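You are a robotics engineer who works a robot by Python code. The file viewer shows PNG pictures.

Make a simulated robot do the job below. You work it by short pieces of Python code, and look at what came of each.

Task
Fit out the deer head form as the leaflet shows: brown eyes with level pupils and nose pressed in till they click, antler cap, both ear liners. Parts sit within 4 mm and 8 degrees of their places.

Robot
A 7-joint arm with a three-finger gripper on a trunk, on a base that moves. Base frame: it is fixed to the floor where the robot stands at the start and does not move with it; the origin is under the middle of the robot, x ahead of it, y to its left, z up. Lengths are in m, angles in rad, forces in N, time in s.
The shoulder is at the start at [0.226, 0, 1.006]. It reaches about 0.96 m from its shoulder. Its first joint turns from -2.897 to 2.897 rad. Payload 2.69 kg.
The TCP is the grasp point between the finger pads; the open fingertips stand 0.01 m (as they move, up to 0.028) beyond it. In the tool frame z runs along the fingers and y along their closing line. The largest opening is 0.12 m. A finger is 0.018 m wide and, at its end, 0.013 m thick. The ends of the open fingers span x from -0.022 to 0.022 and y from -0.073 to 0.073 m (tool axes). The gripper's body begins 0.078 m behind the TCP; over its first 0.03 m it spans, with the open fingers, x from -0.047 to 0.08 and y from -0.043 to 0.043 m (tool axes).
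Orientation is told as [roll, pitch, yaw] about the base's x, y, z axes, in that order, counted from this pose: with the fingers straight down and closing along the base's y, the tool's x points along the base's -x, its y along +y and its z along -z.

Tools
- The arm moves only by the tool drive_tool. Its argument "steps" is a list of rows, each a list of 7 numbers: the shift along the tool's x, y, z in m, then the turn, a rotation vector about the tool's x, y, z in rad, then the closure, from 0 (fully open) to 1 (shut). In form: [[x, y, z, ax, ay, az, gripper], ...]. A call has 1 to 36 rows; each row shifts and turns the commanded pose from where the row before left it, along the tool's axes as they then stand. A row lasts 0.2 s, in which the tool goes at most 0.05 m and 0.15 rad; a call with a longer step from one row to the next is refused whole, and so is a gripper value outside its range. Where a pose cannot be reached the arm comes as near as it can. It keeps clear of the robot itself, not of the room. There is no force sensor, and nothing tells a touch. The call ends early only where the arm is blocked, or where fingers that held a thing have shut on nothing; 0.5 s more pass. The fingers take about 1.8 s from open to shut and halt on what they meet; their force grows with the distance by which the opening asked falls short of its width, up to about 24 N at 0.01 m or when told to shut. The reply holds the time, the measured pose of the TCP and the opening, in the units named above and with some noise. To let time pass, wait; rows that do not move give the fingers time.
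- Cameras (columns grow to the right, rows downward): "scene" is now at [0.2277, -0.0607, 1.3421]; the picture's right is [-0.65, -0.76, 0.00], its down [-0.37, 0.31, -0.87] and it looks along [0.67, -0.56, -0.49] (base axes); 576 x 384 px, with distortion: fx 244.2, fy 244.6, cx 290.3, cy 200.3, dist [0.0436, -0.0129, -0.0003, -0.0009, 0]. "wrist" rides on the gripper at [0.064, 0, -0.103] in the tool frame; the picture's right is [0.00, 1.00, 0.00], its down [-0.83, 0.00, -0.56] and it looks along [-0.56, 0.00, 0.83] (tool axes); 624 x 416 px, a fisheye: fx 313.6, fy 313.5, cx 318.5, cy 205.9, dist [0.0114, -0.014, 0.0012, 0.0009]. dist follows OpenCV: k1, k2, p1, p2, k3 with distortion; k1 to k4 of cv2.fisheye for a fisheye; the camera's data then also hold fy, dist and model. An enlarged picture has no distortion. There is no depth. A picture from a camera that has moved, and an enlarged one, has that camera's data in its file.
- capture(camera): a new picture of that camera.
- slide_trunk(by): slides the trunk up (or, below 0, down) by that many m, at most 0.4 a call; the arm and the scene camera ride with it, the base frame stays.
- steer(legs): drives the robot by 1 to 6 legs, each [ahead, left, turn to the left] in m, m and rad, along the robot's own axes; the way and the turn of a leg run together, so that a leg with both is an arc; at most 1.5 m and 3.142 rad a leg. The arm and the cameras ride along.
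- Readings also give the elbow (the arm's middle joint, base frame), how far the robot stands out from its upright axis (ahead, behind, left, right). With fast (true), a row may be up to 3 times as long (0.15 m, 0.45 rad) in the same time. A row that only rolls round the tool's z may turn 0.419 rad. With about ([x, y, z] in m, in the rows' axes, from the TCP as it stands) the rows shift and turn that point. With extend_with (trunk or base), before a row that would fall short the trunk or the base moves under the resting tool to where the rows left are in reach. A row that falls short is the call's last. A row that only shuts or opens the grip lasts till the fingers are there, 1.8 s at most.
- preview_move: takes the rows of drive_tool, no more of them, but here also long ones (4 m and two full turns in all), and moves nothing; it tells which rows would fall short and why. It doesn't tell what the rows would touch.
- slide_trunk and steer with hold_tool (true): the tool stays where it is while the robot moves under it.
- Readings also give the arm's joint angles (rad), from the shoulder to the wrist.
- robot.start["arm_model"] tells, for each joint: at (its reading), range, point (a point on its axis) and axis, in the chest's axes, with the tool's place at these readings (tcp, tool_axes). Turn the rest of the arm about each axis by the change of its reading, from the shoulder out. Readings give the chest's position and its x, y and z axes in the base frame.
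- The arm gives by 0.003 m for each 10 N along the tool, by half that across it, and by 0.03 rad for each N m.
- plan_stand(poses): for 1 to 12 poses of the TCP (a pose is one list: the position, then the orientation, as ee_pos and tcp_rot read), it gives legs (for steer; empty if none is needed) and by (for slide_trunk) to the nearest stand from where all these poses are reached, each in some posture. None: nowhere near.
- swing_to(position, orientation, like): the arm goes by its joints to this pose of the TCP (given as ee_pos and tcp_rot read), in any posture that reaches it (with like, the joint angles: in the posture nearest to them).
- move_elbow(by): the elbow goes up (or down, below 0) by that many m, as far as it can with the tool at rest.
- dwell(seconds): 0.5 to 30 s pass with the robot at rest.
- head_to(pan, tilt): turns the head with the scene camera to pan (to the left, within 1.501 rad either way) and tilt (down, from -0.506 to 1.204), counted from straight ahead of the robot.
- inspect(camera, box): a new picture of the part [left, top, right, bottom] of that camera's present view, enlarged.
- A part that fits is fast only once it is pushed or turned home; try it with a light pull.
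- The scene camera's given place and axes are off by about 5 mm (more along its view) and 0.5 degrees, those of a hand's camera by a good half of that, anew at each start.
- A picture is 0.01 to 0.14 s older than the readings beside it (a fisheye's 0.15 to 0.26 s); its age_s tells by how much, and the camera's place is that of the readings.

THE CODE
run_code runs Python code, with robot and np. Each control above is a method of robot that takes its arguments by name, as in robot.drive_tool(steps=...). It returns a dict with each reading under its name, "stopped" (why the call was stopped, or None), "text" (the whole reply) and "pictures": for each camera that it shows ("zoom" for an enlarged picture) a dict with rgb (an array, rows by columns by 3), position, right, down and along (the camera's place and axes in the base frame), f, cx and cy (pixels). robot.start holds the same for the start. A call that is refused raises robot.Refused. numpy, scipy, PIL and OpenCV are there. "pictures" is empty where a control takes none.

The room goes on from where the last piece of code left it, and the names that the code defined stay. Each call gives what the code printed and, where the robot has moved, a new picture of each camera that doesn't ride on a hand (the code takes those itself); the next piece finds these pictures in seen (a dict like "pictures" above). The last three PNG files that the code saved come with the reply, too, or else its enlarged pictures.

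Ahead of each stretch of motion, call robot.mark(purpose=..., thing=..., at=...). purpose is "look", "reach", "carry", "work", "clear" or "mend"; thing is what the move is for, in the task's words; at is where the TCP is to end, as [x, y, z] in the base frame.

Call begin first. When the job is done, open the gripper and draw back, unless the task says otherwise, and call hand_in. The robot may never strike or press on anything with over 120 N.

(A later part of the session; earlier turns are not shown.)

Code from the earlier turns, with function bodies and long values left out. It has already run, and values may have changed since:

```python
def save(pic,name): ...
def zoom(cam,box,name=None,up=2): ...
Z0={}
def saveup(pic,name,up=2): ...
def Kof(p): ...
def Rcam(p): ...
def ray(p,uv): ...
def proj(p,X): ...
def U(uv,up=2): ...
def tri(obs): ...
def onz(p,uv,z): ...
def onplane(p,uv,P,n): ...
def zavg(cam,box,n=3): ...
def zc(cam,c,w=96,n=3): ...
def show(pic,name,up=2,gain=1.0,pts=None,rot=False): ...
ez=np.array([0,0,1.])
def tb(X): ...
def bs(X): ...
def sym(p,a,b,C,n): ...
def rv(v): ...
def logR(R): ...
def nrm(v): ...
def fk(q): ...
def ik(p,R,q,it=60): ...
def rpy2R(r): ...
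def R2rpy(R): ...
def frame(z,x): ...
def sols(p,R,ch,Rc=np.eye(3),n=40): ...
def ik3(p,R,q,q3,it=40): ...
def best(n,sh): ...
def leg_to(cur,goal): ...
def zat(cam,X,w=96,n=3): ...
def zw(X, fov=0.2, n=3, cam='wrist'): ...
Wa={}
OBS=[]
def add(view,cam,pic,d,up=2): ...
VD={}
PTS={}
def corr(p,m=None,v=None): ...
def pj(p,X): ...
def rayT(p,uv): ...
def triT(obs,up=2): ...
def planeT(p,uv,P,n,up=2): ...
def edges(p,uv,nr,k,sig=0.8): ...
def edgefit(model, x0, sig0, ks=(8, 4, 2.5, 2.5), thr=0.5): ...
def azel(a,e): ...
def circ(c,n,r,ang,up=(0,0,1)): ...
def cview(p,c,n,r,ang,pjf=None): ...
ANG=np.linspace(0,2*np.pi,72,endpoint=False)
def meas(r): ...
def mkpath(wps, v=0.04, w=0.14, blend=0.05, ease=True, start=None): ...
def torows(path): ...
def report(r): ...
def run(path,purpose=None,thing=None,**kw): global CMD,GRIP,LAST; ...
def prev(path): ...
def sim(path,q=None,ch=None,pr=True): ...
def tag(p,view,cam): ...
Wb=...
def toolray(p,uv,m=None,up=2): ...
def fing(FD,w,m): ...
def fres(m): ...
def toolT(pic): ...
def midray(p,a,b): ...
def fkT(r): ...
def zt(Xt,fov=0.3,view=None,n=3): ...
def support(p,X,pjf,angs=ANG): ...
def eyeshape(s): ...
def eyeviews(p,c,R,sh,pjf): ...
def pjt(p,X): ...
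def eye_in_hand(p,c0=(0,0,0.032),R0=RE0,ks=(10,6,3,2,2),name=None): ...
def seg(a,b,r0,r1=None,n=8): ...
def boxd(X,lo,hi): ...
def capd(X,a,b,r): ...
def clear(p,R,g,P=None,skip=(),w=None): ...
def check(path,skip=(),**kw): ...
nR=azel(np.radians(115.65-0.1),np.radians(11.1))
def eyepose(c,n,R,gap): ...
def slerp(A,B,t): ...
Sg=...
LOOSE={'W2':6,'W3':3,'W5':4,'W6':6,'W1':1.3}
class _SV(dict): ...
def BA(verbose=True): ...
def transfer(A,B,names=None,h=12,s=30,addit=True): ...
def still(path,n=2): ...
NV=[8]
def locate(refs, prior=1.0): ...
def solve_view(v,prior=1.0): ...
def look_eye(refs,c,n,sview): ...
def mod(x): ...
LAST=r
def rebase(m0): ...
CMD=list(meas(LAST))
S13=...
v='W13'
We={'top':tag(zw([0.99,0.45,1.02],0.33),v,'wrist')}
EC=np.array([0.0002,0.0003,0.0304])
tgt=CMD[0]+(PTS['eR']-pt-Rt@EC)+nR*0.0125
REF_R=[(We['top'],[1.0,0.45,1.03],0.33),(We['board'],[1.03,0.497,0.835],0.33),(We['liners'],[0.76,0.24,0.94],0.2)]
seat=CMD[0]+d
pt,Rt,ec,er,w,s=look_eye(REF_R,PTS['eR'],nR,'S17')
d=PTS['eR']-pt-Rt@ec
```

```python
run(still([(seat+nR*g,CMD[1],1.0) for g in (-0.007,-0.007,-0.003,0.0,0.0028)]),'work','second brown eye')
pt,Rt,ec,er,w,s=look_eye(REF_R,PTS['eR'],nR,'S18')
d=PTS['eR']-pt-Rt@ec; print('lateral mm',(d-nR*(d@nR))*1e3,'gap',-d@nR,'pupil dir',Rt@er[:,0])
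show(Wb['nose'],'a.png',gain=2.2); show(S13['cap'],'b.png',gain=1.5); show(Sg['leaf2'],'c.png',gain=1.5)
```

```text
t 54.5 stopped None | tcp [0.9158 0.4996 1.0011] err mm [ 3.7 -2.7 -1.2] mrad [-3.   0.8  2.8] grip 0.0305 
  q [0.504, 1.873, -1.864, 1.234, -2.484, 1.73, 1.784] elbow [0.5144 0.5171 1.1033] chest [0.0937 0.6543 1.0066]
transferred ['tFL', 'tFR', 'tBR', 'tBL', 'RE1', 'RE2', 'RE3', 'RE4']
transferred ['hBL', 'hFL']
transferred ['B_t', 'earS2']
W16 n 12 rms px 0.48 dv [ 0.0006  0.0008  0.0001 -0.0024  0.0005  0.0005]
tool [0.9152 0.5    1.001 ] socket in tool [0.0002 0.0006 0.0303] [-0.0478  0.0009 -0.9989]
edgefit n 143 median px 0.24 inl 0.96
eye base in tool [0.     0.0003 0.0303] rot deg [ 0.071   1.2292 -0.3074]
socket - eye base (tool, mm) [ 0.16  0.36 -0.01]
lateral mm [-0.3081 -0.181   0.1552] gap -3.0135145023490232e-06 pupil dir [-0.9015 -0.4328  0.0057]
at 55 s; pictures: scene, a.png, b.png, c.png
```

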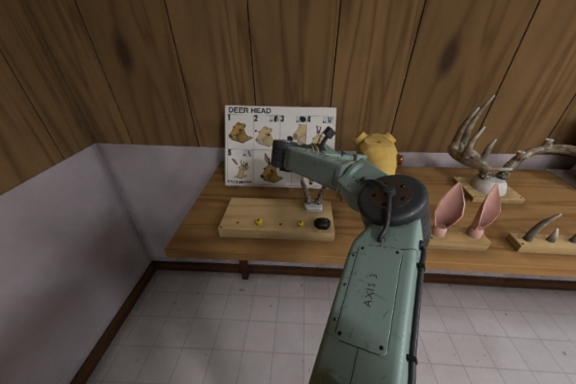

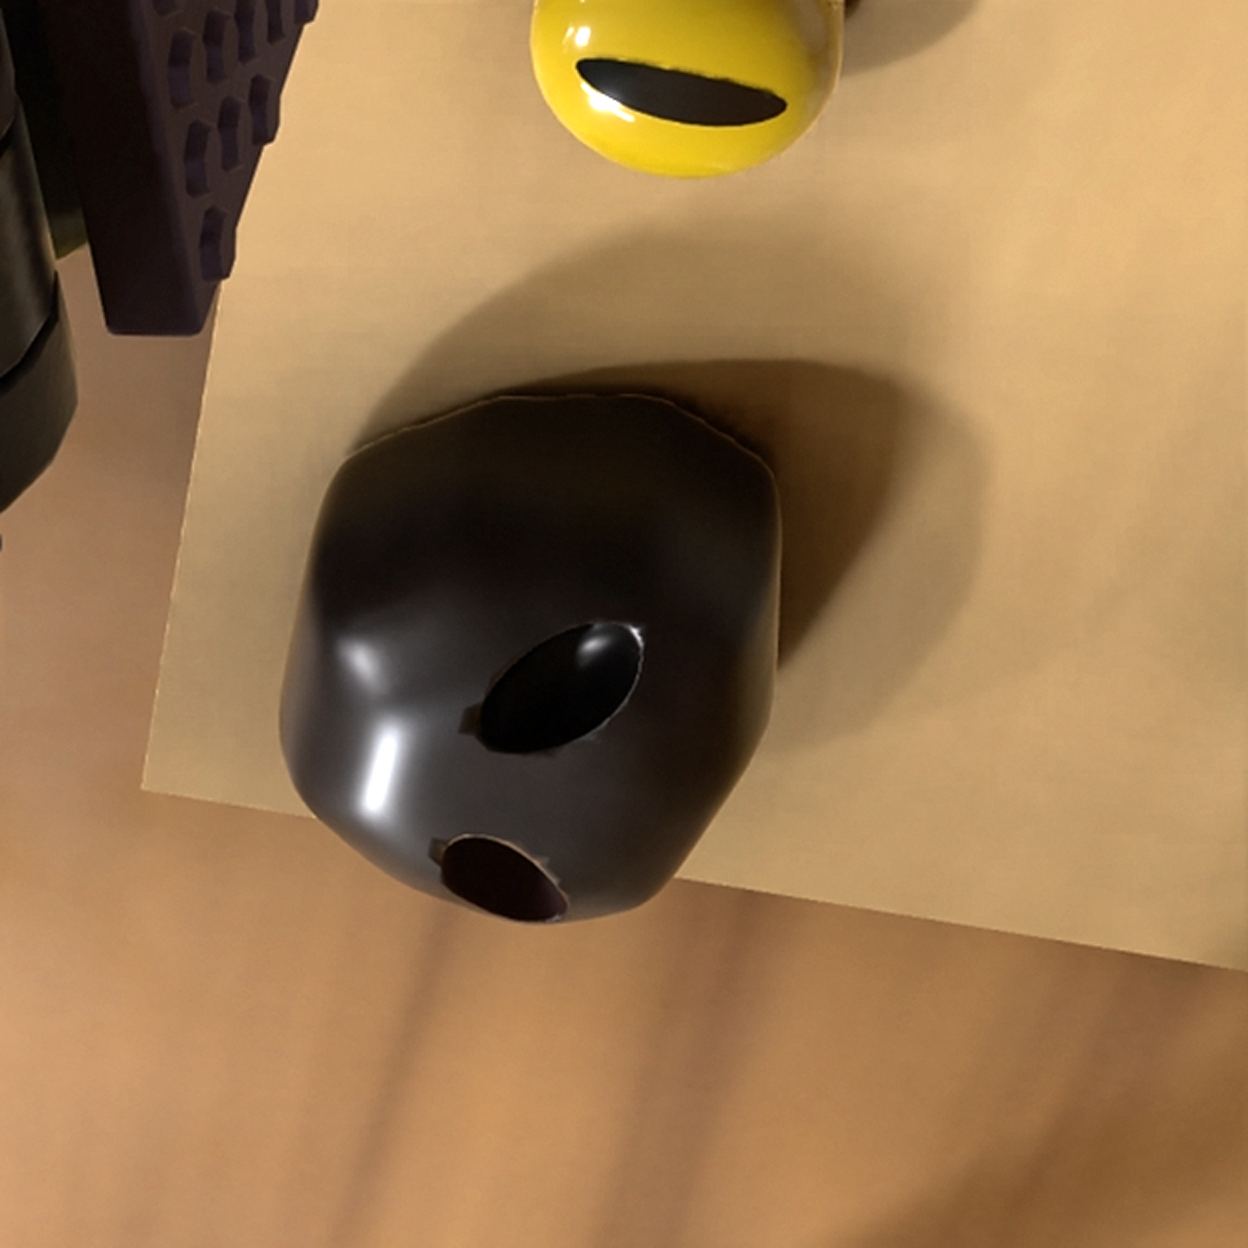

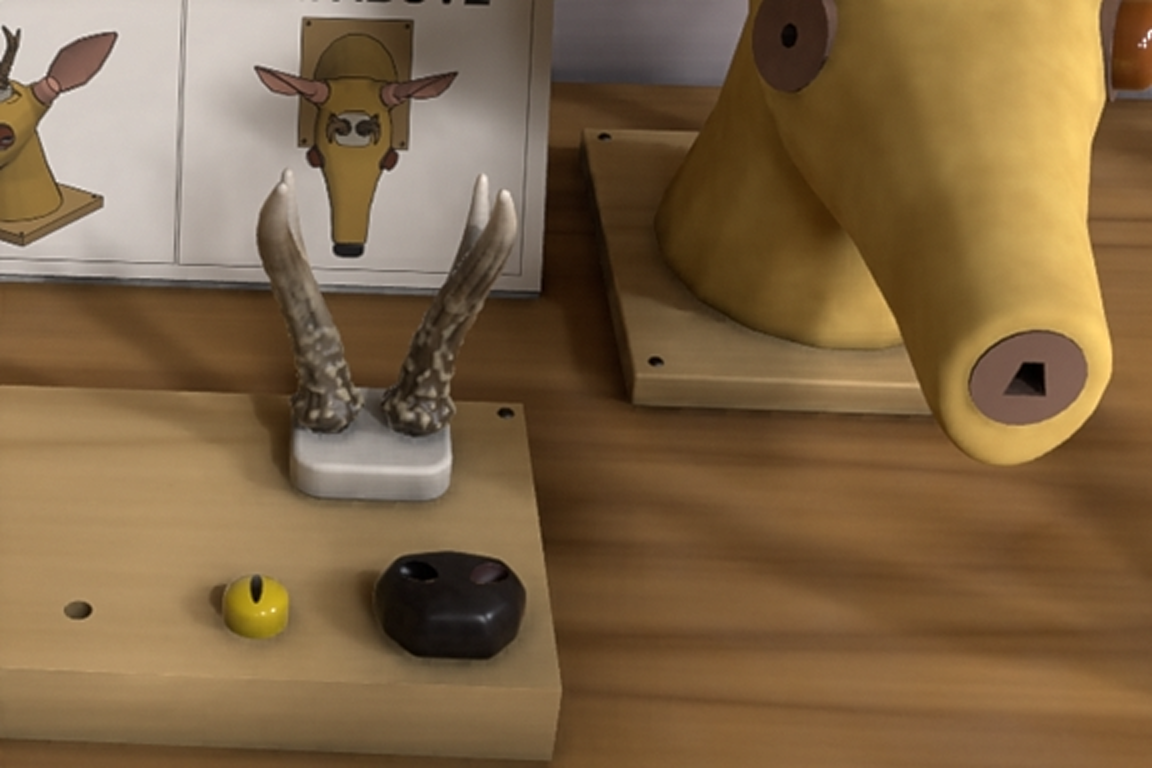

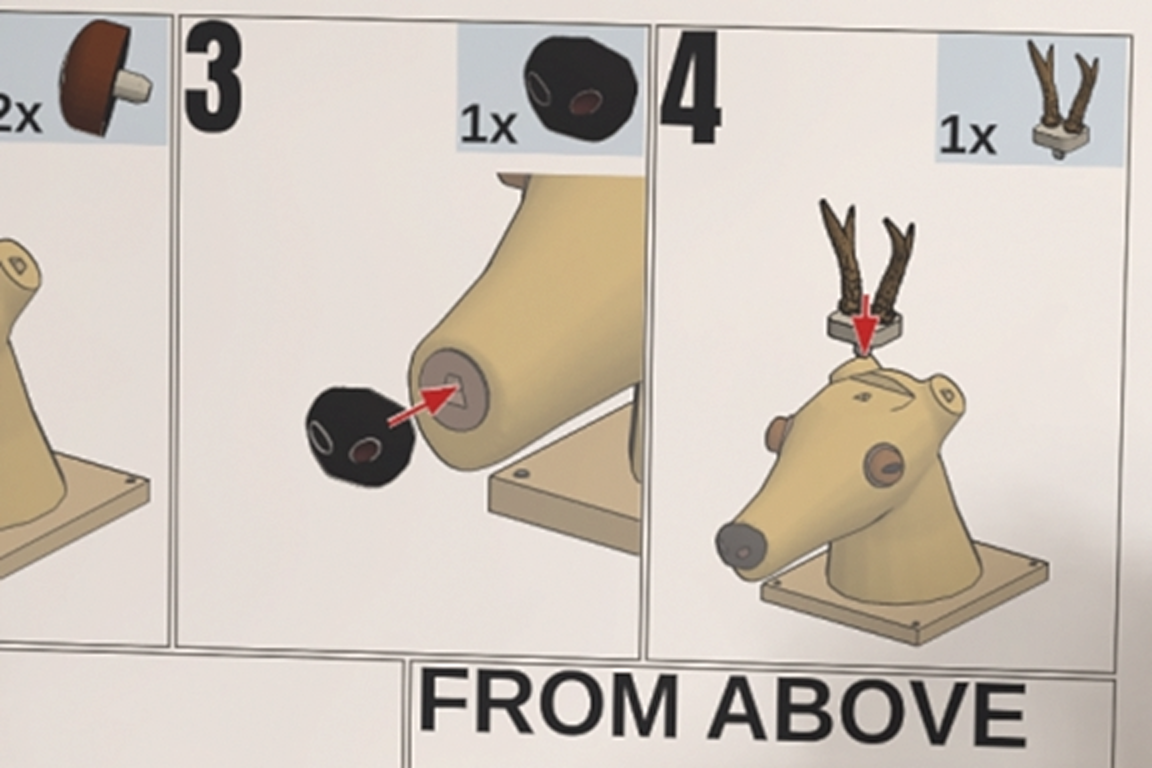

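```python
add('S13','scene',S13['cap'],dict(hole2=(77.5,610),trayS2=(506,412.5),hFL=(656,361),hBL=(604,136),eR=(789.5,35.5),nTL=(1022,362),nTR=(1044,363),nBR=(1048,396),nBL=(1004,395),trayC4=(562,691),trayC2=(524,403)))
add('W2','wrist',Wb['nose'],dict(trayC4=(142,790)))
add('S6','scene',Sg['cap'],dict(trayC4=(836,767)))
OBS[:]=[o for o in OBS if o[0] not in ('W15','W16') and not(o[0]=='S6' and o[3]=='trayC4')]
BA(['trayC4','trayC2','hole2','trayS2'])
zt_=0.8503
for uv in [(345,458),(497,398),(655,396),(772,470)]: print(planeT(Wb['nose'],uv,[0,0,zt_],ez))
for uv in [(480,265),(660,264),(760,320),(803,385)]: print(planeT(Wa['nose'],uv,[0,0,zt_],ez))
print(triT([(Wb['nose'],(560,688)),(Wa['nose'],(641,493)),(Sg['cap'],(651,590))]),triT([(Wb['nose'],(503,878)),(Wa['nose'],(456,494)),(Sg['cap'],(751,595))]))
Rn0=frame([0,0,-1],[0,-1,0]); Rn1=frame([1,0,0],[0,-1,0])
nc=np.array([0.768,0.589,zt_]); NS=np.array([0.7862,0.4159,0.9458])
s0=seat+nR*0.0
path1=[(s0,CMD[1],1.0),(s0,CMD[1],0.58)]
path1+=mkpath([(s0+nR*0.025+[0,0,0.003],None,0.55),([0.87,0.54,1.06],slerp(CMD[1],Rn0,0.25),0.5),([0.755,0.58,1.03],slerp(CMD[1],Rn0,0.8),0.5),(nc+[-0.004,0,0.11],Rn0,0.5),(nc+[0,0,0.075],Rn0,0.5)],blend=0.04,start=path1[-1])
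check(path1); q=sim(path1,pr=False)[-1][0]
p2=mkpath([(nc+[-0.02,-0.02,0.11],slerp(Rn0,Rn1,0.1),1),(NS+[-0.10,0.02,0.0],slerp(Rn0,Rn1,0.9),1),(NS+[-0.095,0,0],Rn1,1),(NS+[-0.03,0,0],Rn1,1)],start=(nc+[0,0,0.075],Rn0,1),blend=0.03); print(); check(p2,q=q)
```

```text
cost 97.8 dof 277 scene [ 0.001  -0.0023 -0.0023  0.0009 -0.0007 -0.0056] wrist [-0.0026 -0.0019  0.0028 -0.0051  0.0019  0.0042] sd [0.0003 0.0004 0.0005 0.0011 0.0011 0.0012]
worst [('S0', 'LE4', 0.95), ('S1', 'hFR', 0.65), ('S14', 'RE4', 0.59), ('W0', 'trayS2', 0.58), ('S0', 'hFR', 0.52)]
trayS2 [0.8906 0.5629 0.8512] [0.0005 0.0006 0.0006]
trayC2 [0.8967 0.5557 0.8515] [0.0008 0.0008 0.0009]
hole2 [0.7676 0.7157 0.8509] [0.0005 0.0005 0.0006]
trayC4 [0.7378 0.5558 0.8503] [0.0006 0.0007 0.0008]
[0.7499 0.6017 0.8503]
[0.7609 0.6114 0.8503]
[0.7733 0.6147 0.8503]
[0.7843 0.6088 0.8503]
[0.7513 0.5784 0.8503]
[0.7513 0.6021 0.8503]
[0.7624 0.6125 0.8503]
[0.7757 0.6151 0.8503]
(array([0.77  , 0.6029, 0.8718]), [0.0005, 0.0002, 0.0004]) (array([0.7696, 0.5793, 0.8719]), [0.0005, 0.0003, 0.0004])
[0.913 0.5   1.002]  [ 0.51  1.87 -1.86  1.25 -2.48  1.73  1.79] el [0.51 0.51 1.1 ] [('ant', 0.01, 'box'), ('head', 0.01, 'fing')]
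[0.913 0.5   1.002]  [ 0.51  1.87 -1.86  1.25 -2.48  1.73  1.79] el [0.51 0.51 1.1 ] [('head', 0.009, 'fing'), ('ant', 0.01, 'box')]
[0.905 0.516 1.009]  [ 0.5   1.89 -1.85  1.28 -2.46  1.77  1.8 ] el [0.51 0.52 1.11] [('ant', 0.014, 'box'), ('head', 0.027, 'fing')]
[0.889 0.529 1.03 ]  [ 0.51  1.92 -1.75  1.27 -2.35  1.83  1.77] el [0.51 0.52 1.12] [('ant', 0.044, 'box'), ('head', 0.056, 'fing')]
[0.876 0.536 1.046]  [ 0.52  1.94 -1.66  1.24 -2.25  1.87  1.76] el [0.5  0.52 1.13] [('ant', 0.059, 'fing'), ('head', 0.077, 'fing')]
[0.859 0.543 1.053]  [ 0.54  1.94 -1.57  1.23 -2.16  1.92  1.77] el [0.5  0.51 1.14] [('ant', 0.06, 'fing'), ('head', 0.089, 'fing')]
[0.84  0.55  1.052]  [ 0.57  1.93 -1.49  1.24 -2.07  1.97  1.8 ] el [0.5  0.5  1.14] [('ant', 0.055, 'fing'), ('head', 0.098, 'fing')]
[0.82  0.558 1.047]  [ 0.6   1.92 -1.42  1.27 -1.96  2.01  1.86] el [0.49 0.49 1.14] [('ant', 0.048, 'fing'), ('head', 0.106, 'fing')]
[0.799 0.565 1.042]  [ 0.65  1.94 -1.4   1.3  -1.81  2.    1.94] el [0.48 0.48 1.14] [('ant', 0.036, 'fing'), ('head', 0.115, 'fing')]
[0.78  0.572 1.035]  [ 0.7   1.92 -1.35  1.33 -1.69  2.01  2.02] el [0.47 0.46 1.14] [('ant', 0.028, 'fing'), ('head', 0.124, 'fing')]
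[0.765 0.578 1.023]  [ 0.74  1.88 -1.29  1.36 -1.6   2.01  2.09] el [0.47 0.45 1.12] [('ant', 0.026, 'fing'), ('head', 0.129, 'fing')]
[0.759 0.584 1.002]  [ 0.77  1.81 -1.25  1.37 -1.54  1.99  2.14] el [0.47 0.44 1.1 ] [('ant', 0.025, 'fing'), ('head', 0.131, 'fing')]
[0.763 0.588 0.966]  [ 0.78  1.73 -1.24  1.37 -1.51  1.94  2.17] el [0.47 0.43 1.07] [('ant', 0.022, 'fing'), ('head', 0.122, 'cam')]
[0.766 0.589 0.939]  [ 0.79  1.68 -1.26  1.38 -1.52  1.9   2.18] el [0.47 0.42 1.06] [('ant', 0.019, 'fing'), ('head', 0.099, 'cam')]
[0.768 0.589 0.925]  [ 0.8   1.66 -1.27  1.39 -1.53  1.88  2.18] el [0.47 0.42 1.05] [('ant', 0.021, 'fing'), ('head', 0.09, 'cam')]

[0.76  0.581 0.94 ]  [ 0.86  1.67 -1.24  1.47 -1.54  1.86  2.2 ] el [0.45 0.41 1.05] [('ant', 0.036, 'prox'), ('head', 0.098, 'cam')]
[0.748 0.566 0.955]  [ 0.97  1.66 -1.19  1.62 -1.58  1.79  2.23] el [0.42 0.38 1.05] [('ant', 0.055, 'fing'), ('head', 0.11, 'cam')]
[0.74  0.551 0.958]  [ 1.07  1.63 -1.16  1.76 -1.65  1.71  2.25] el [0.4  0.36 1.04] [('ant', 0.064, 'fing'), ('head', 0.102, 'fing')]
[0.733 0.538 0.957]  [ 1.16  1.58 -1.15  1.89 -1.73  1.62  2.26] el [0.37 0.34 1.02] [('ant', 0.072, 'fing'), ('head', 0.09, 'fing')]
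[0.727 0.524 0.955]  [ 1.25  1.52 -1.14  2.   -1.82  1.54  2.26] el [0.34 0.32 1.  ] [('head', 0.079, 'fing'), ('ant', 0.081, 'fing')]
[0.721 0.51  0.954]  [ 1.34  1.46 -1.14  2.1  -1.92  1.45  2.25] el [0.31 0.31 0.98] [('head', 0.07, 'fing'), ('ant', 0.092, 'fing')]
[0.714 0.496 0.952]  [ 1.43  1.38 -1.16  2.19 -2.03  1.35  2.24] el [0.27 0.31 0.95] [('head', 0.062, 'fing'), ('ant', 0.105, 'fing')]
[0.708 0.483 0.951]  [ 1.52  1.29 -1.19  2.26 -2.14  1.25  2.21] el [0.24 0.31 0.92] [('head', 0.058, 'fing'), ('ant', 0.119, 'fing')]
[0.701 0.469 0.949]  [ 1.61  1.19 -1.22  2.31 -2.25  1.14  2.16] el [0.21 0.31 0.88] [('head', 0.056, 'fing'), ('ant', 0.134, 'fing')]
[0.695 0.455 0.948]  [ 1.7   1.08 -1.27  2.35 -2.34  1.01  2.1 ] el [0.19 0.33 0.85] [('head', 0.059, 'fing'), ('earA', 0.137, 'fing')]
[0.69  0.441 0.947]  [ 1.79  0.98 -1.33  2.35 -2.41  0.86  2.02] el [0.16 0.35 0.81] [('head', 0.063, 'fing'), ('earA', 0.124, 'fing')]
[0.689 0.426 0.946]  [ 1.86  0.89 -1.39  2.33 -2.44  0.69  1.93] el [0.14 0.37 0.78] [('head', 0.065, 'fing'), ('earA', 0.109, 'fing')]
[0.717 0.416 0.946]  [ 1.8   0.85 -1.38  2.23 -2.49  0.58  1.9 ] el [0.17 0.38 0.77] [('head', 0.037, 'fing'), ('earA', 0.093, 'fing')]
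[0.743 0.416 0.946]  [ 1.7   0.85 -1.33  2.17 -2.53  0.58  1.92] el [0.19 0.38 0.78] [('head', 0.011, 'fing'), ('earA', 0.092, 'fing')]
[0.756 0.416 0.946]  [ 1.66  0.86 -1.31  2.13 -2.54  0.58  1.93] el [0.2  0.37 0.78] [('head', -0.001, 'fing'), ('earA', 0.088, 'cam')]
at 55 s; pictures: none, as the robot has not moved
```

```python
nc=np.array([0.7695,0.5905,0.8505])
path1=[(s0,CMD[1],1.0),(s0,CMD[1],0.58)]
path1+=mkpath([(s0+nR*0.025+[0,0,0.003],None,0.55),([0.87,0.54,1.06],slerp(CMD[1],Rn0,0.25),0.5),([0.755,0.58,1.03],slerp(CMD[1],Rn0,0.8),0.5),(nc+[-0.004,0,0.11],Rn0,0.5),(nc+[0,0,0.075],Rn0,0.5)],blend=0.04,start=path1[-1])
path1=still(path1); prev(path1)
robot.mark(purpose='clear',thing='second brown eye',at=[float(x) for x in bs(s0)])
run(path1[:2]); run(path1[2:],'reach','nose')
v='W17'; NV[0]=18
Wn={'nose':tag(zw([0.772,0.60,0.86],0.36),v,'wrist'),'cap':tag(zw([0.86,0.6,0.87],0.3),v,'wrist'),'far':tag(zw([0.76,0.77,0.85],0.2),v,'wrist')}
show(Wn['nose'],'a.png',gain=1.8); show(Wn['cap'],'b.png',gain=1.6); show(Wn['far'],'c.png',gain=1.6)
```

```text
every row is in reach
t 55.4 stopped None | tcp [0.9155 0.4991 1.0011] err mm [ 2.2 -0.7 -0.7] mrad [-3.1  1.   1.8] grip 0.0504 
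  q [0.506, 1.871, -1.864, 1.234, -2.484, 1.728, 1.784] elbow [0.5132 0.5138 1.1038] chest [0.0934 0.6544 1.0066]
t 58.5 stopped None | tcp [0.7739 0.5897 0.924 ] err mm [ 4.4 -0.8 -1.5] mrad [-3.  -4.  -0.2] grip 0.0588 
  q [0.808, 1.775, -1.414, 1.365, -1.405, 1.765, 2.161] elbow [0.4601 0.4243 1.0867] chest [0.0934 0.6544 1.0068]
at 59 s; pictures: scene, a.png, b.png, c.png
```

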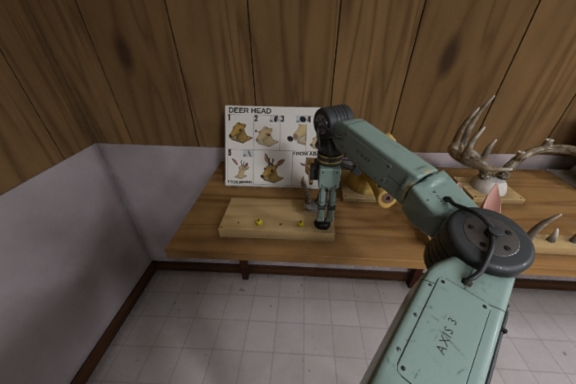

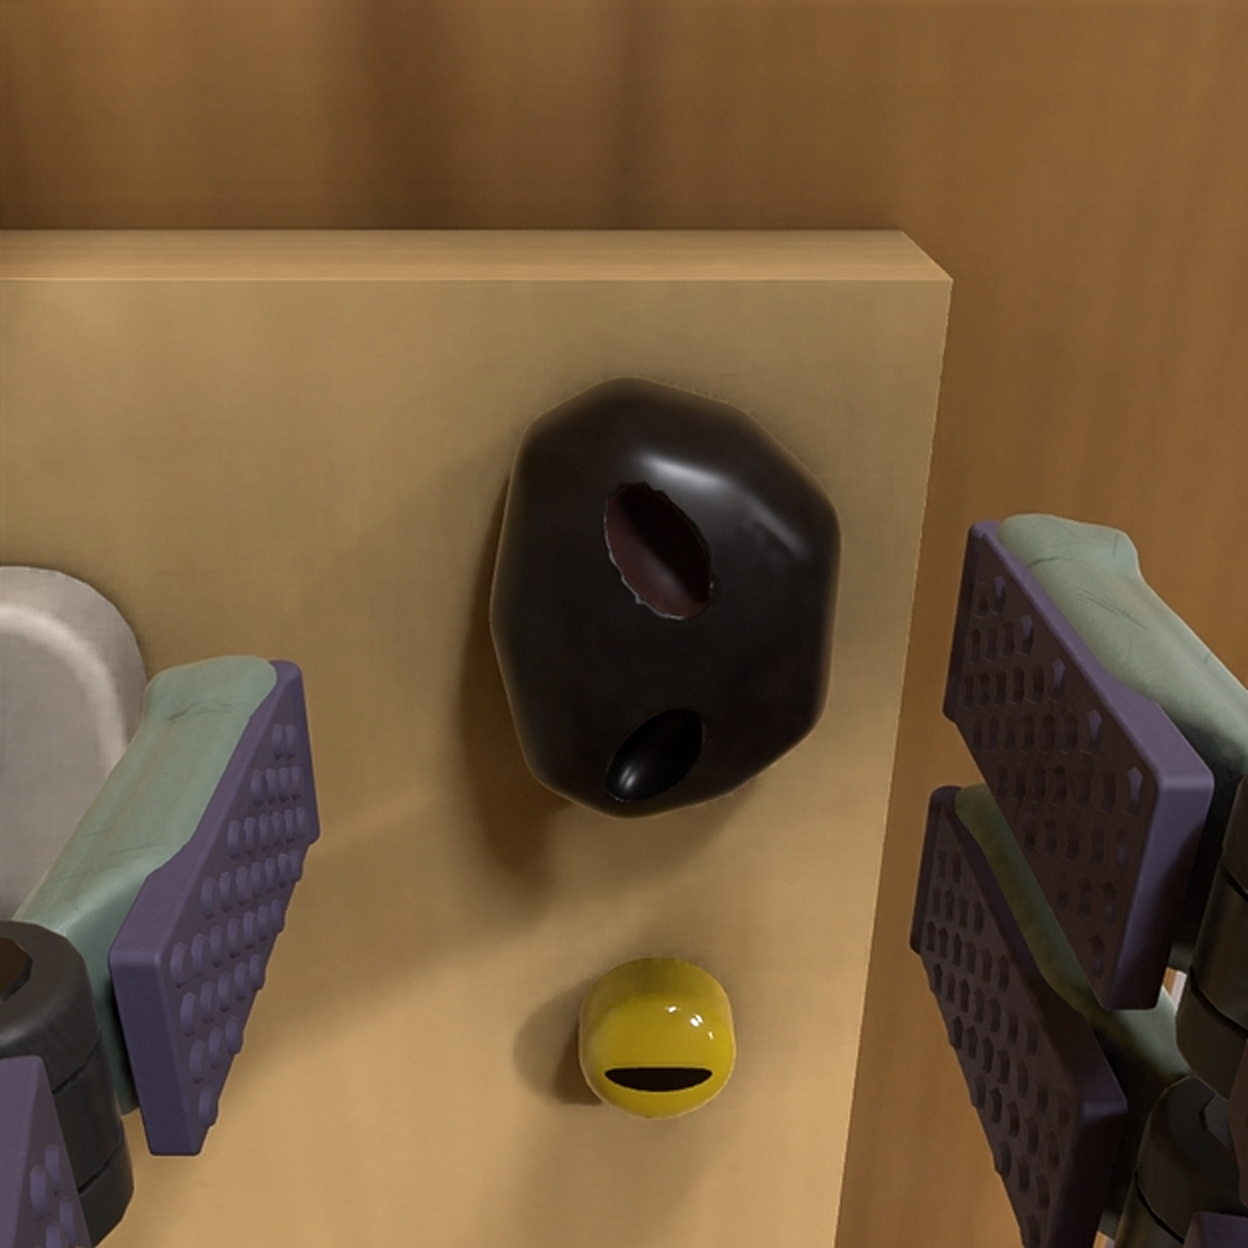

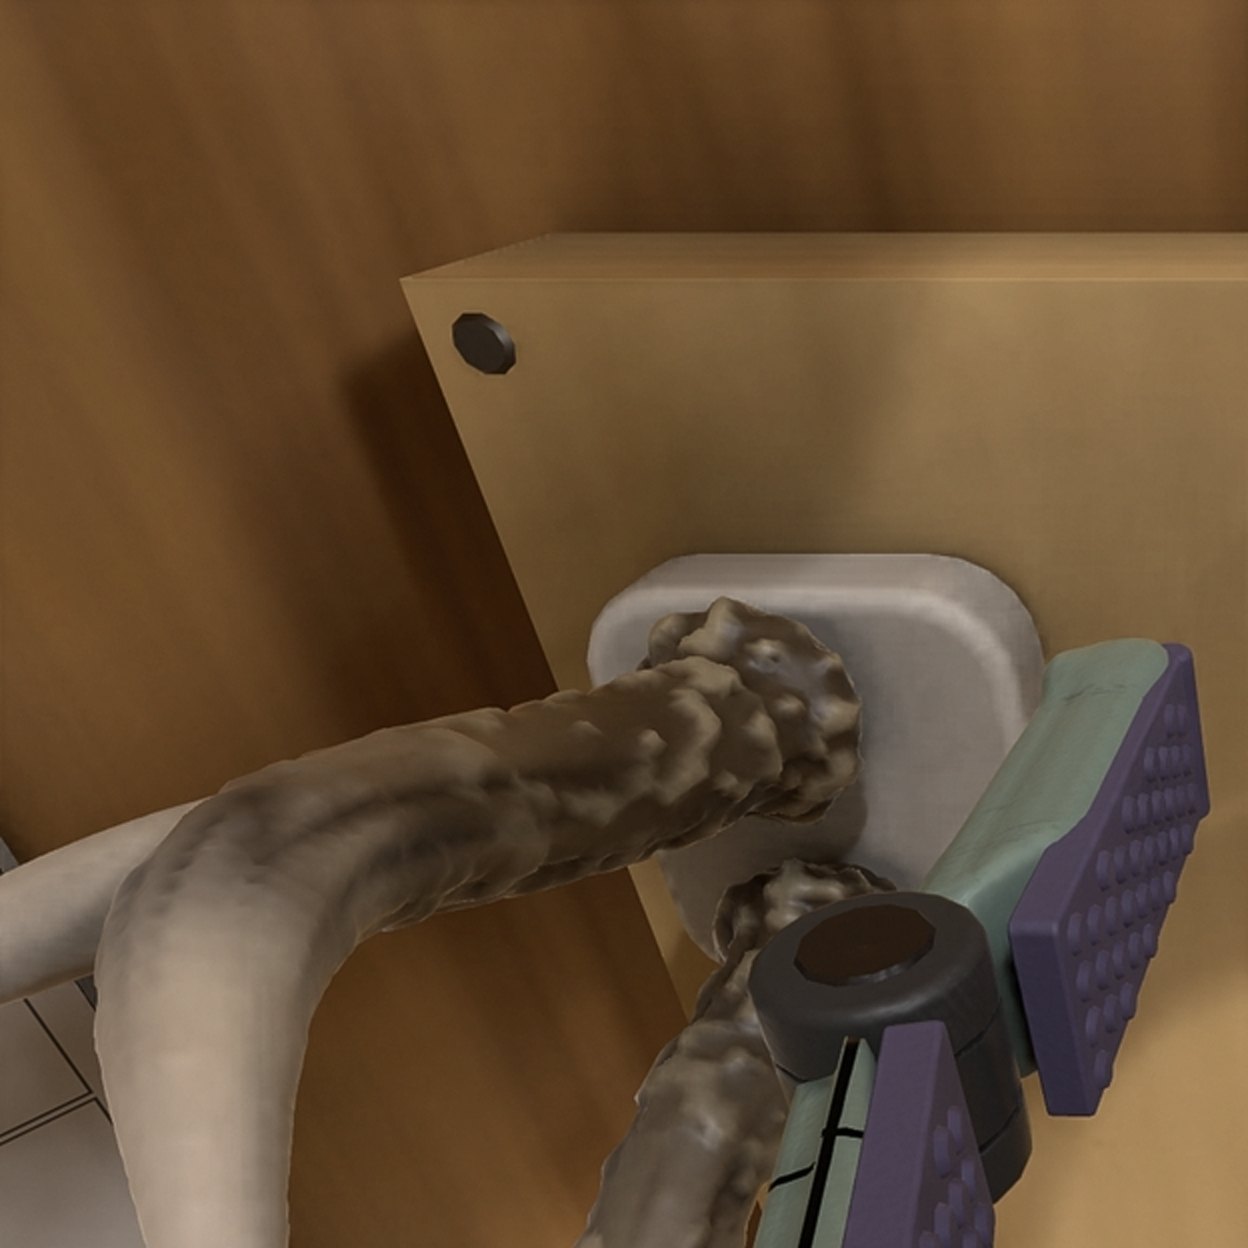

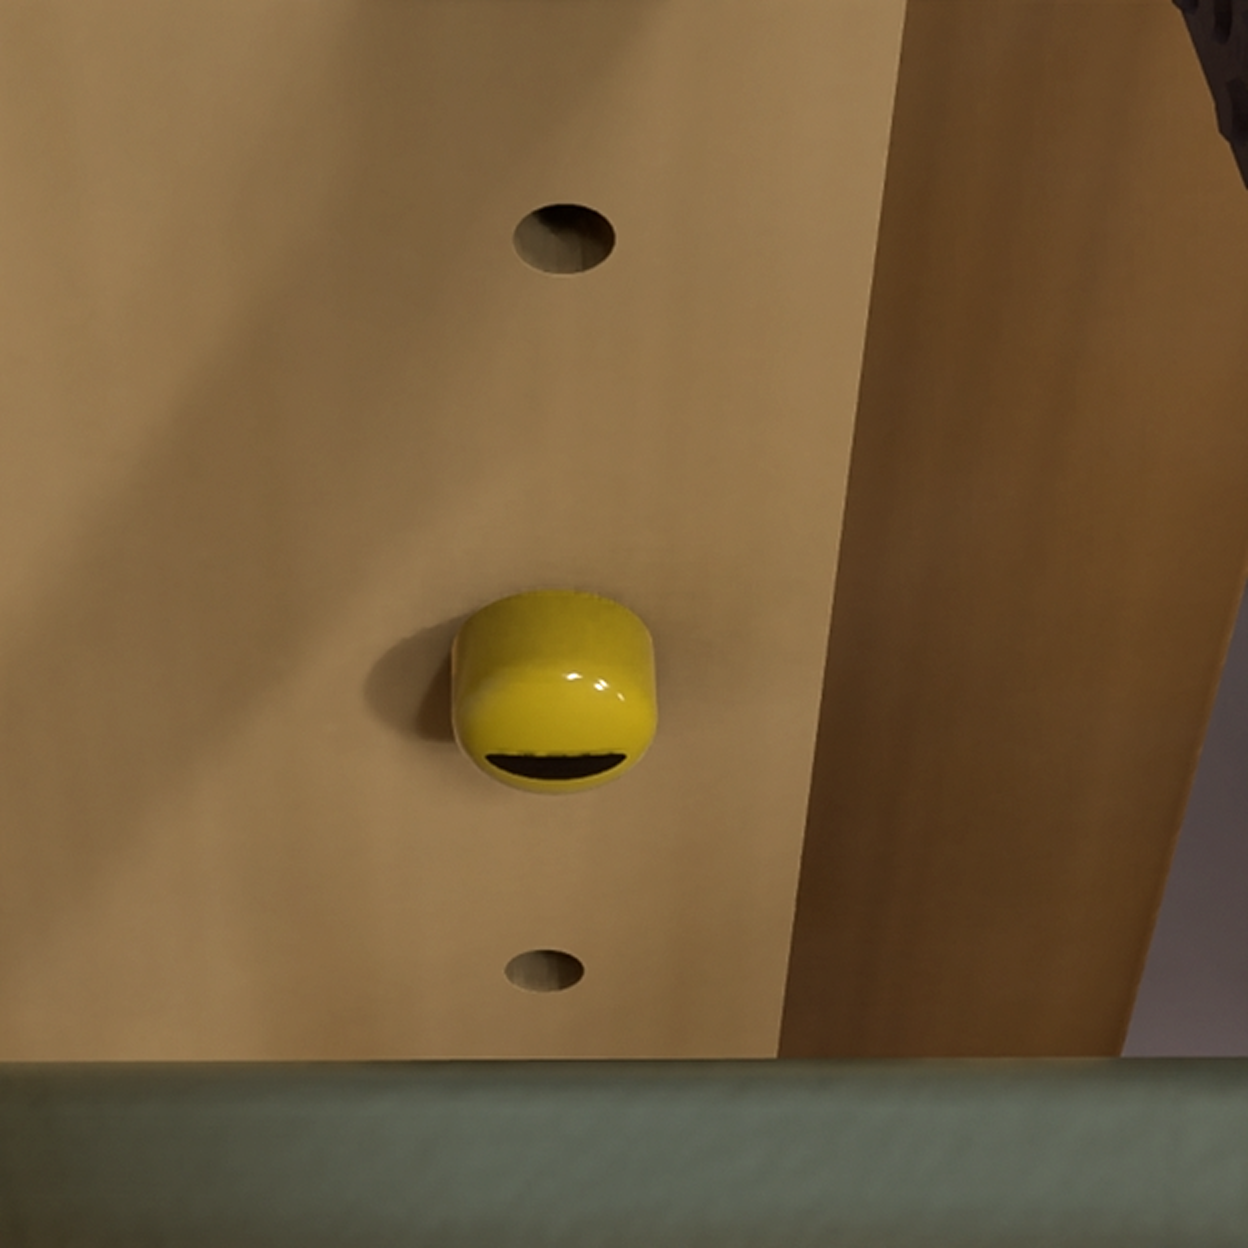

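```python
add(v,'wrist',Wn['nose'],dict(trayC4=(952,279),y2a=(712,1074),y2b=(605,1074),trayC4b=(902,231)))
add(v,'wrist',Wn['cap'],dict(trayC2=(400,279),trayS2=(483.5,343.5)))
add(v,'wrist',Wn['far'],dict(hole2=(564.5,238.5),y1a=(626,757),y1b=(485,757)))
BA(['trayC4','trayC2','hole2','trayS2','trayC1'])
pt,Rt=toolT(Wn['nose']); print(pt,logR(Rt@Rn0.T),VD[v])
zt_=0.8508
for uv in [(491,608),(524,436),(626,377),(735,409),(838,515),(830,680)]: print(planeT(Wn['nose'],uv,[0,0,zt_],ez),planeT(Wn['nose'],uv,[0,0,zt_+0.01],ez))
n1=triT([(Wb['nose'],(560,688)),(Wa['nose'],(641,493)),(Sg['cap'],(651,590)),(Wn['nose'],(655,754))]); n2=triT([(Wb['nose'],(503,878)),(Wa['nose'],(456,494)),(Sg['cap'],(751,595)),(Wn['nose'],(658,551))]); print(n1,n2)
print('cap plate'); 
for p,uv in [(Wn['cap'],(700,554)),(Wn['cap'],(930,554)),(Wn['cap'],(1043,660)),(Wa['nose'],(770,647)),(Wa['nose'],(1030,647)),(Wa['nose'],(1107,700)),(Wa['nose'],(1135,800))]: print(planeT(p,uv,[0,0,zt_],ez))
print(planeT(Wn['cap'],(587,660),[0,0,zt_+0.014],ez),planeT(Wn['cap'],(800,592),[0,0.590,0],[0,1,0]),planeT(Wn['cap'],(800,611),[0,0.5925,0],[0,1,0]),planeT(Wn['cap'],(724,597),[0,0,0.872],ez))
```

```text
cost 101.8 dof 293 scene [ 0.0008 -0.0025 -0.0023  0.0008 -0.0006 -0.0053] wrist [-0.0026 -0.002   0.0028 -0.0048  0.002   0.0042] sd [0.0002 0.0004 0.0005 0.001  0.001  0.0012]
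worst [('S0', 'LE4', 0.95), ('S1', 'hFR', 0.64), ('S14', 'RE4', 0.6), ('W0', 'trayS2', 0.57), ('S0', 'hFR', 0.52)]
trayS2 [0.8906 0.563  0.8514] [0.0004 0.0005 0.0006]
trayC2 [0.8972 0.5559 0.8514] [0.0006 0.0006 0.0008]
trayC1 [0.7377 0.8954 0.8513] [0.0006 0.0006 0.0006]
hole2 [0.7678 0.7158 0.851 ] [0.0005 0.0005 0.0006]
trayC4 [0.7379 0.5561 0.8507] [0.0004 0.0004 0.0007]
[0.7738 0.589  0.9245] [-0.0051 -0.0021  0.0025] [ 0.0004 -0.0006  0.0001  0.0008  0.0004 -0.0005]
[0.7892 0.5934 0.8508] [0.7885 0.5895 0.8608]
[0.7846 0.5728 0.8508] [0.7841 0.5701 0.8608]
[0.773  0.5663 0.8508] [0.7732 0.564  0.8608]
[0.7606 0.5698 0.8508] [0.7615 0.5673 0.8608]
[0.7479 0.582  0.8508] [0.7495 0.5787 0.8608]
[0.747  0.6029 0.8508] [0.7487 0.5985 0.8608]
(array([0.77  , 0.6029, 0.8719]), [0.0004, 0.0004, 0.0004, 0.0004]) (array([0.7698, 0.5792, 0.8719]), [0.0006, 0.0004, 0.0003, 0.0003])
cap plate
[0.8735 0.5882 0.8508]
[0.8447 0.5882 0.8508]
[0.8329 0.6026 0.8508]
[0.8347 0.5963 0.8508]
[0.8351 0.6348 0.8508]
[0.8486 0.6439 0.8508]
[0.8751 0.6436 0.8508]
[0.8833 0.5963 0.8648] [0.8582 0.59   0.859 ] [0.8589 0.5925 0.8589] [0.8605 0.5855 0.872 ]
at 59 s; pictures: none, as the robot has not moved
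```

```python
CMD=[pt.copy(),slerp(Rt,meas(LAST)[1],0.5)]
tgt=np.array([0.769,0.591,0.8508+0.0305])
run(still(mkpath([(tgt+[0,0,0.025],Rn0,0.55),(tgt,Rn0,0.58)],v=0.018,blend=0.01),1),'reach','nose')
v='W18'; NV[0]=19
Wm={'nose':zt([0,0,0.02],0.42,v),'cap':tag(zw([0.86,0.6,0.87],0.3),v,'wrist'),'far':tag(zw([0.76,0.73,0.85],0.2),v,'wrist'),'close':zt([0,0,0.02],0.24,v)}
for k in ('nose','cap','far'): transfer(Wn[k],Wm[k])
solve_view(v); pt,Rt=toolT(Wm['nose']); print(pt,logR(Rt@Rn0.T)); T18=(pt,Rt)
show(Wm['nose'],'a.png',gain=1.8)
```

```text
t 59.6 stopped None | tcp [0.7676 0.5911 0.8836] err mm [-1.4  0.1  2.3] mrad [ 2.  -0.  -1.2] grip 0.0507 
  q [0.838, 1.721, -1.452, 1.436, -1.435, 1.709, 2.19] elbow [0.458  0.4146 1.0651] chest [0.0934 0.6544 1.0068]
transferred ['trayC4', 'y2a', 'y2b']
transferred ['trayC2']
transferred ['hole2']
W18 n 5 rms px 0.93 dv [ 0.0002  0.0011 -0.0027 -0.0004 -0.0025  0.0005]
[0.7675 0.5906 0.8855] [0.0018 0.0002 0.0005]
at 60 s; pictures: scene, a.png
```

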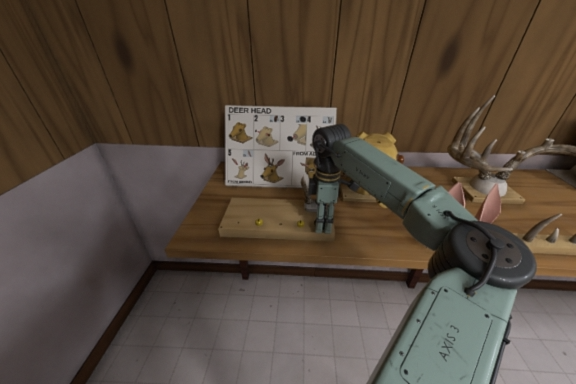

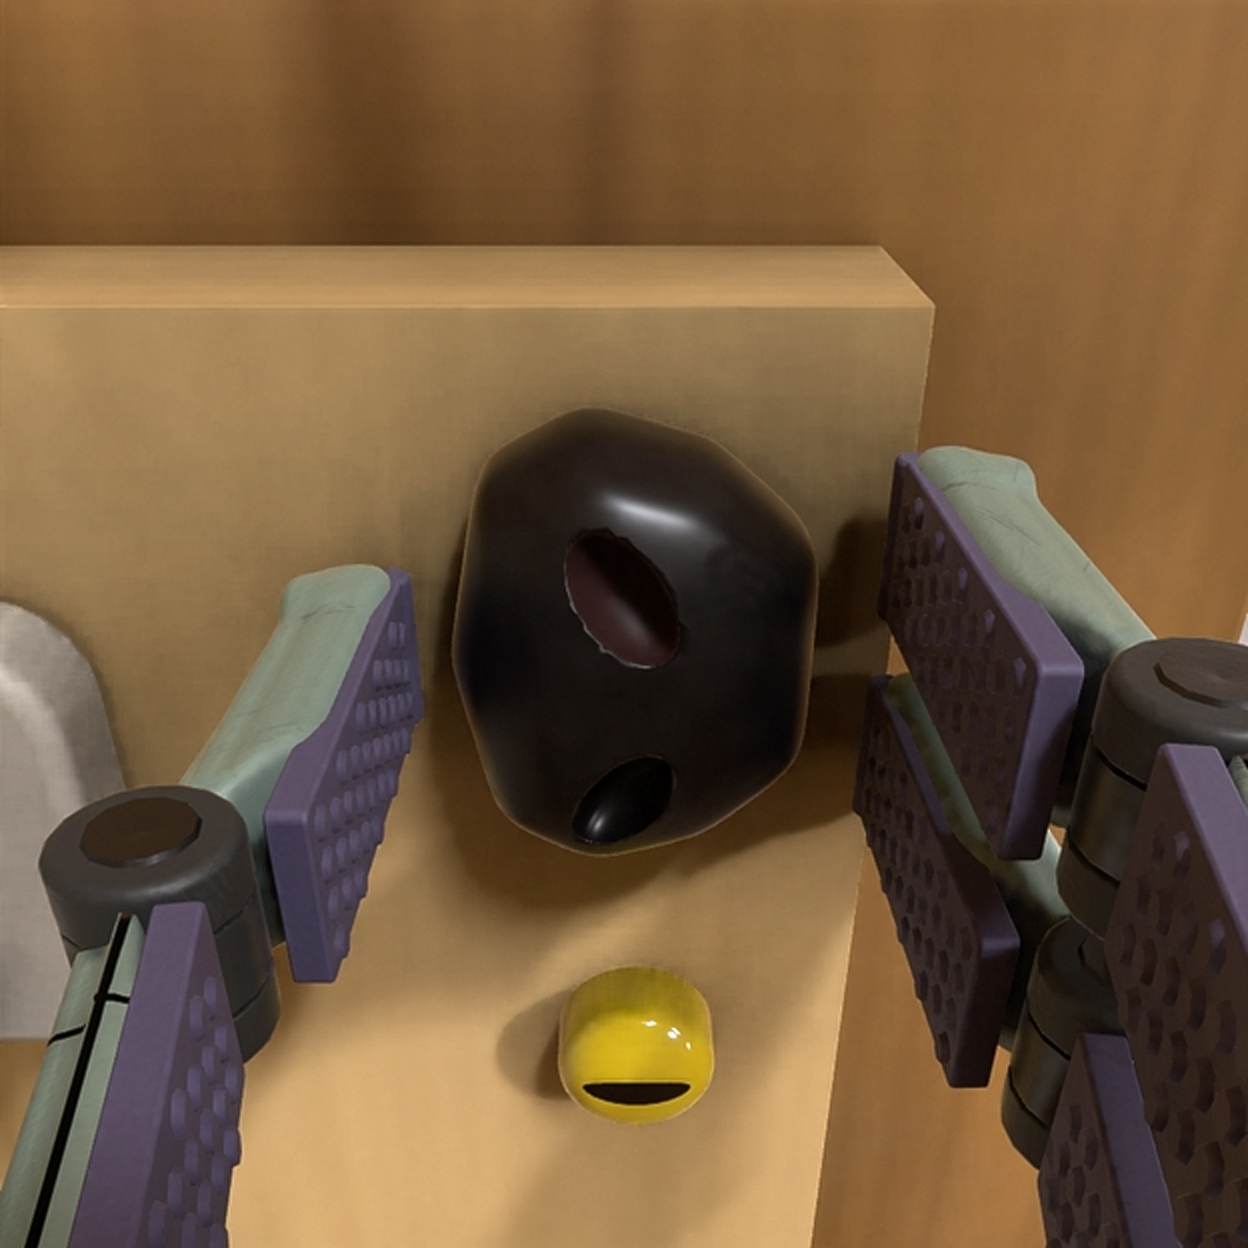

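```python
LOOSE['W18']=3; solve_view('W18',3); T18=toolT(Wm['nose']); print(T18[0])
tgt=CMD[0]+[0.0014,0.0002,-0.0022]
run([(tgt,CMD[1],0.6),(tgt,CMD[1],0.62),(tgt,CMD[1],1.0)],'reach','nose')
v='W19'; NV[0]=20
Wo={'nose':zt([0,0,0.02],0.42,v),'cap':tag(zw([0.86,0.6,0.87],0.3),v,'wrist'),'far':tag(zw([0.76,0.73,0.85],0.2),v,'wrist'),'close':zt([0,0,0.02],0.24,v)}
for k in ('nose','cap','far'): transfer(Wn[k],Wo[k])
solve_view(v); T19=toolT(Wo['nose']); print(T19[0],logR(T19[1]@Rn0.T))
show(Wm['close'],'a.png',gain=2.2);show(Wo['close'],'b.png',gain=2.2)
```

```text
W18 n 5 rms px 0.8 dv [ 0.0011  0.0007 -0.0024 -0.0025 -0.0073 -0.001 ]
[0.7672 0.5907 0.8851]
t 61.3 stopped None | tcp [0.7684 0.5915 0.8799] err mm [-2.   0.3  0.8] mrad [ 2.  -0.  -1.2] grip 0.0399 
  q [0.836, 1.719, -1.456, 1.433, -1.438, 1.705, 2.189] elbow [0.4576 0.4151 1.0639] chest [0.0934 0.6544 1.0068]
transferred ['trayC4', 'y2a']
transferred ['trayC2']
transferred ['hole2']
W19 n 4 rms px 0.69 dv [ 0.0006  0.     -0.0018 -0.0017 -0.0015  0.0023]
[0.7683 0.5905 0.8807] [0.0014 0.0011 0.0013]
at 61 s; pictures: scene, a.png, b.png
```

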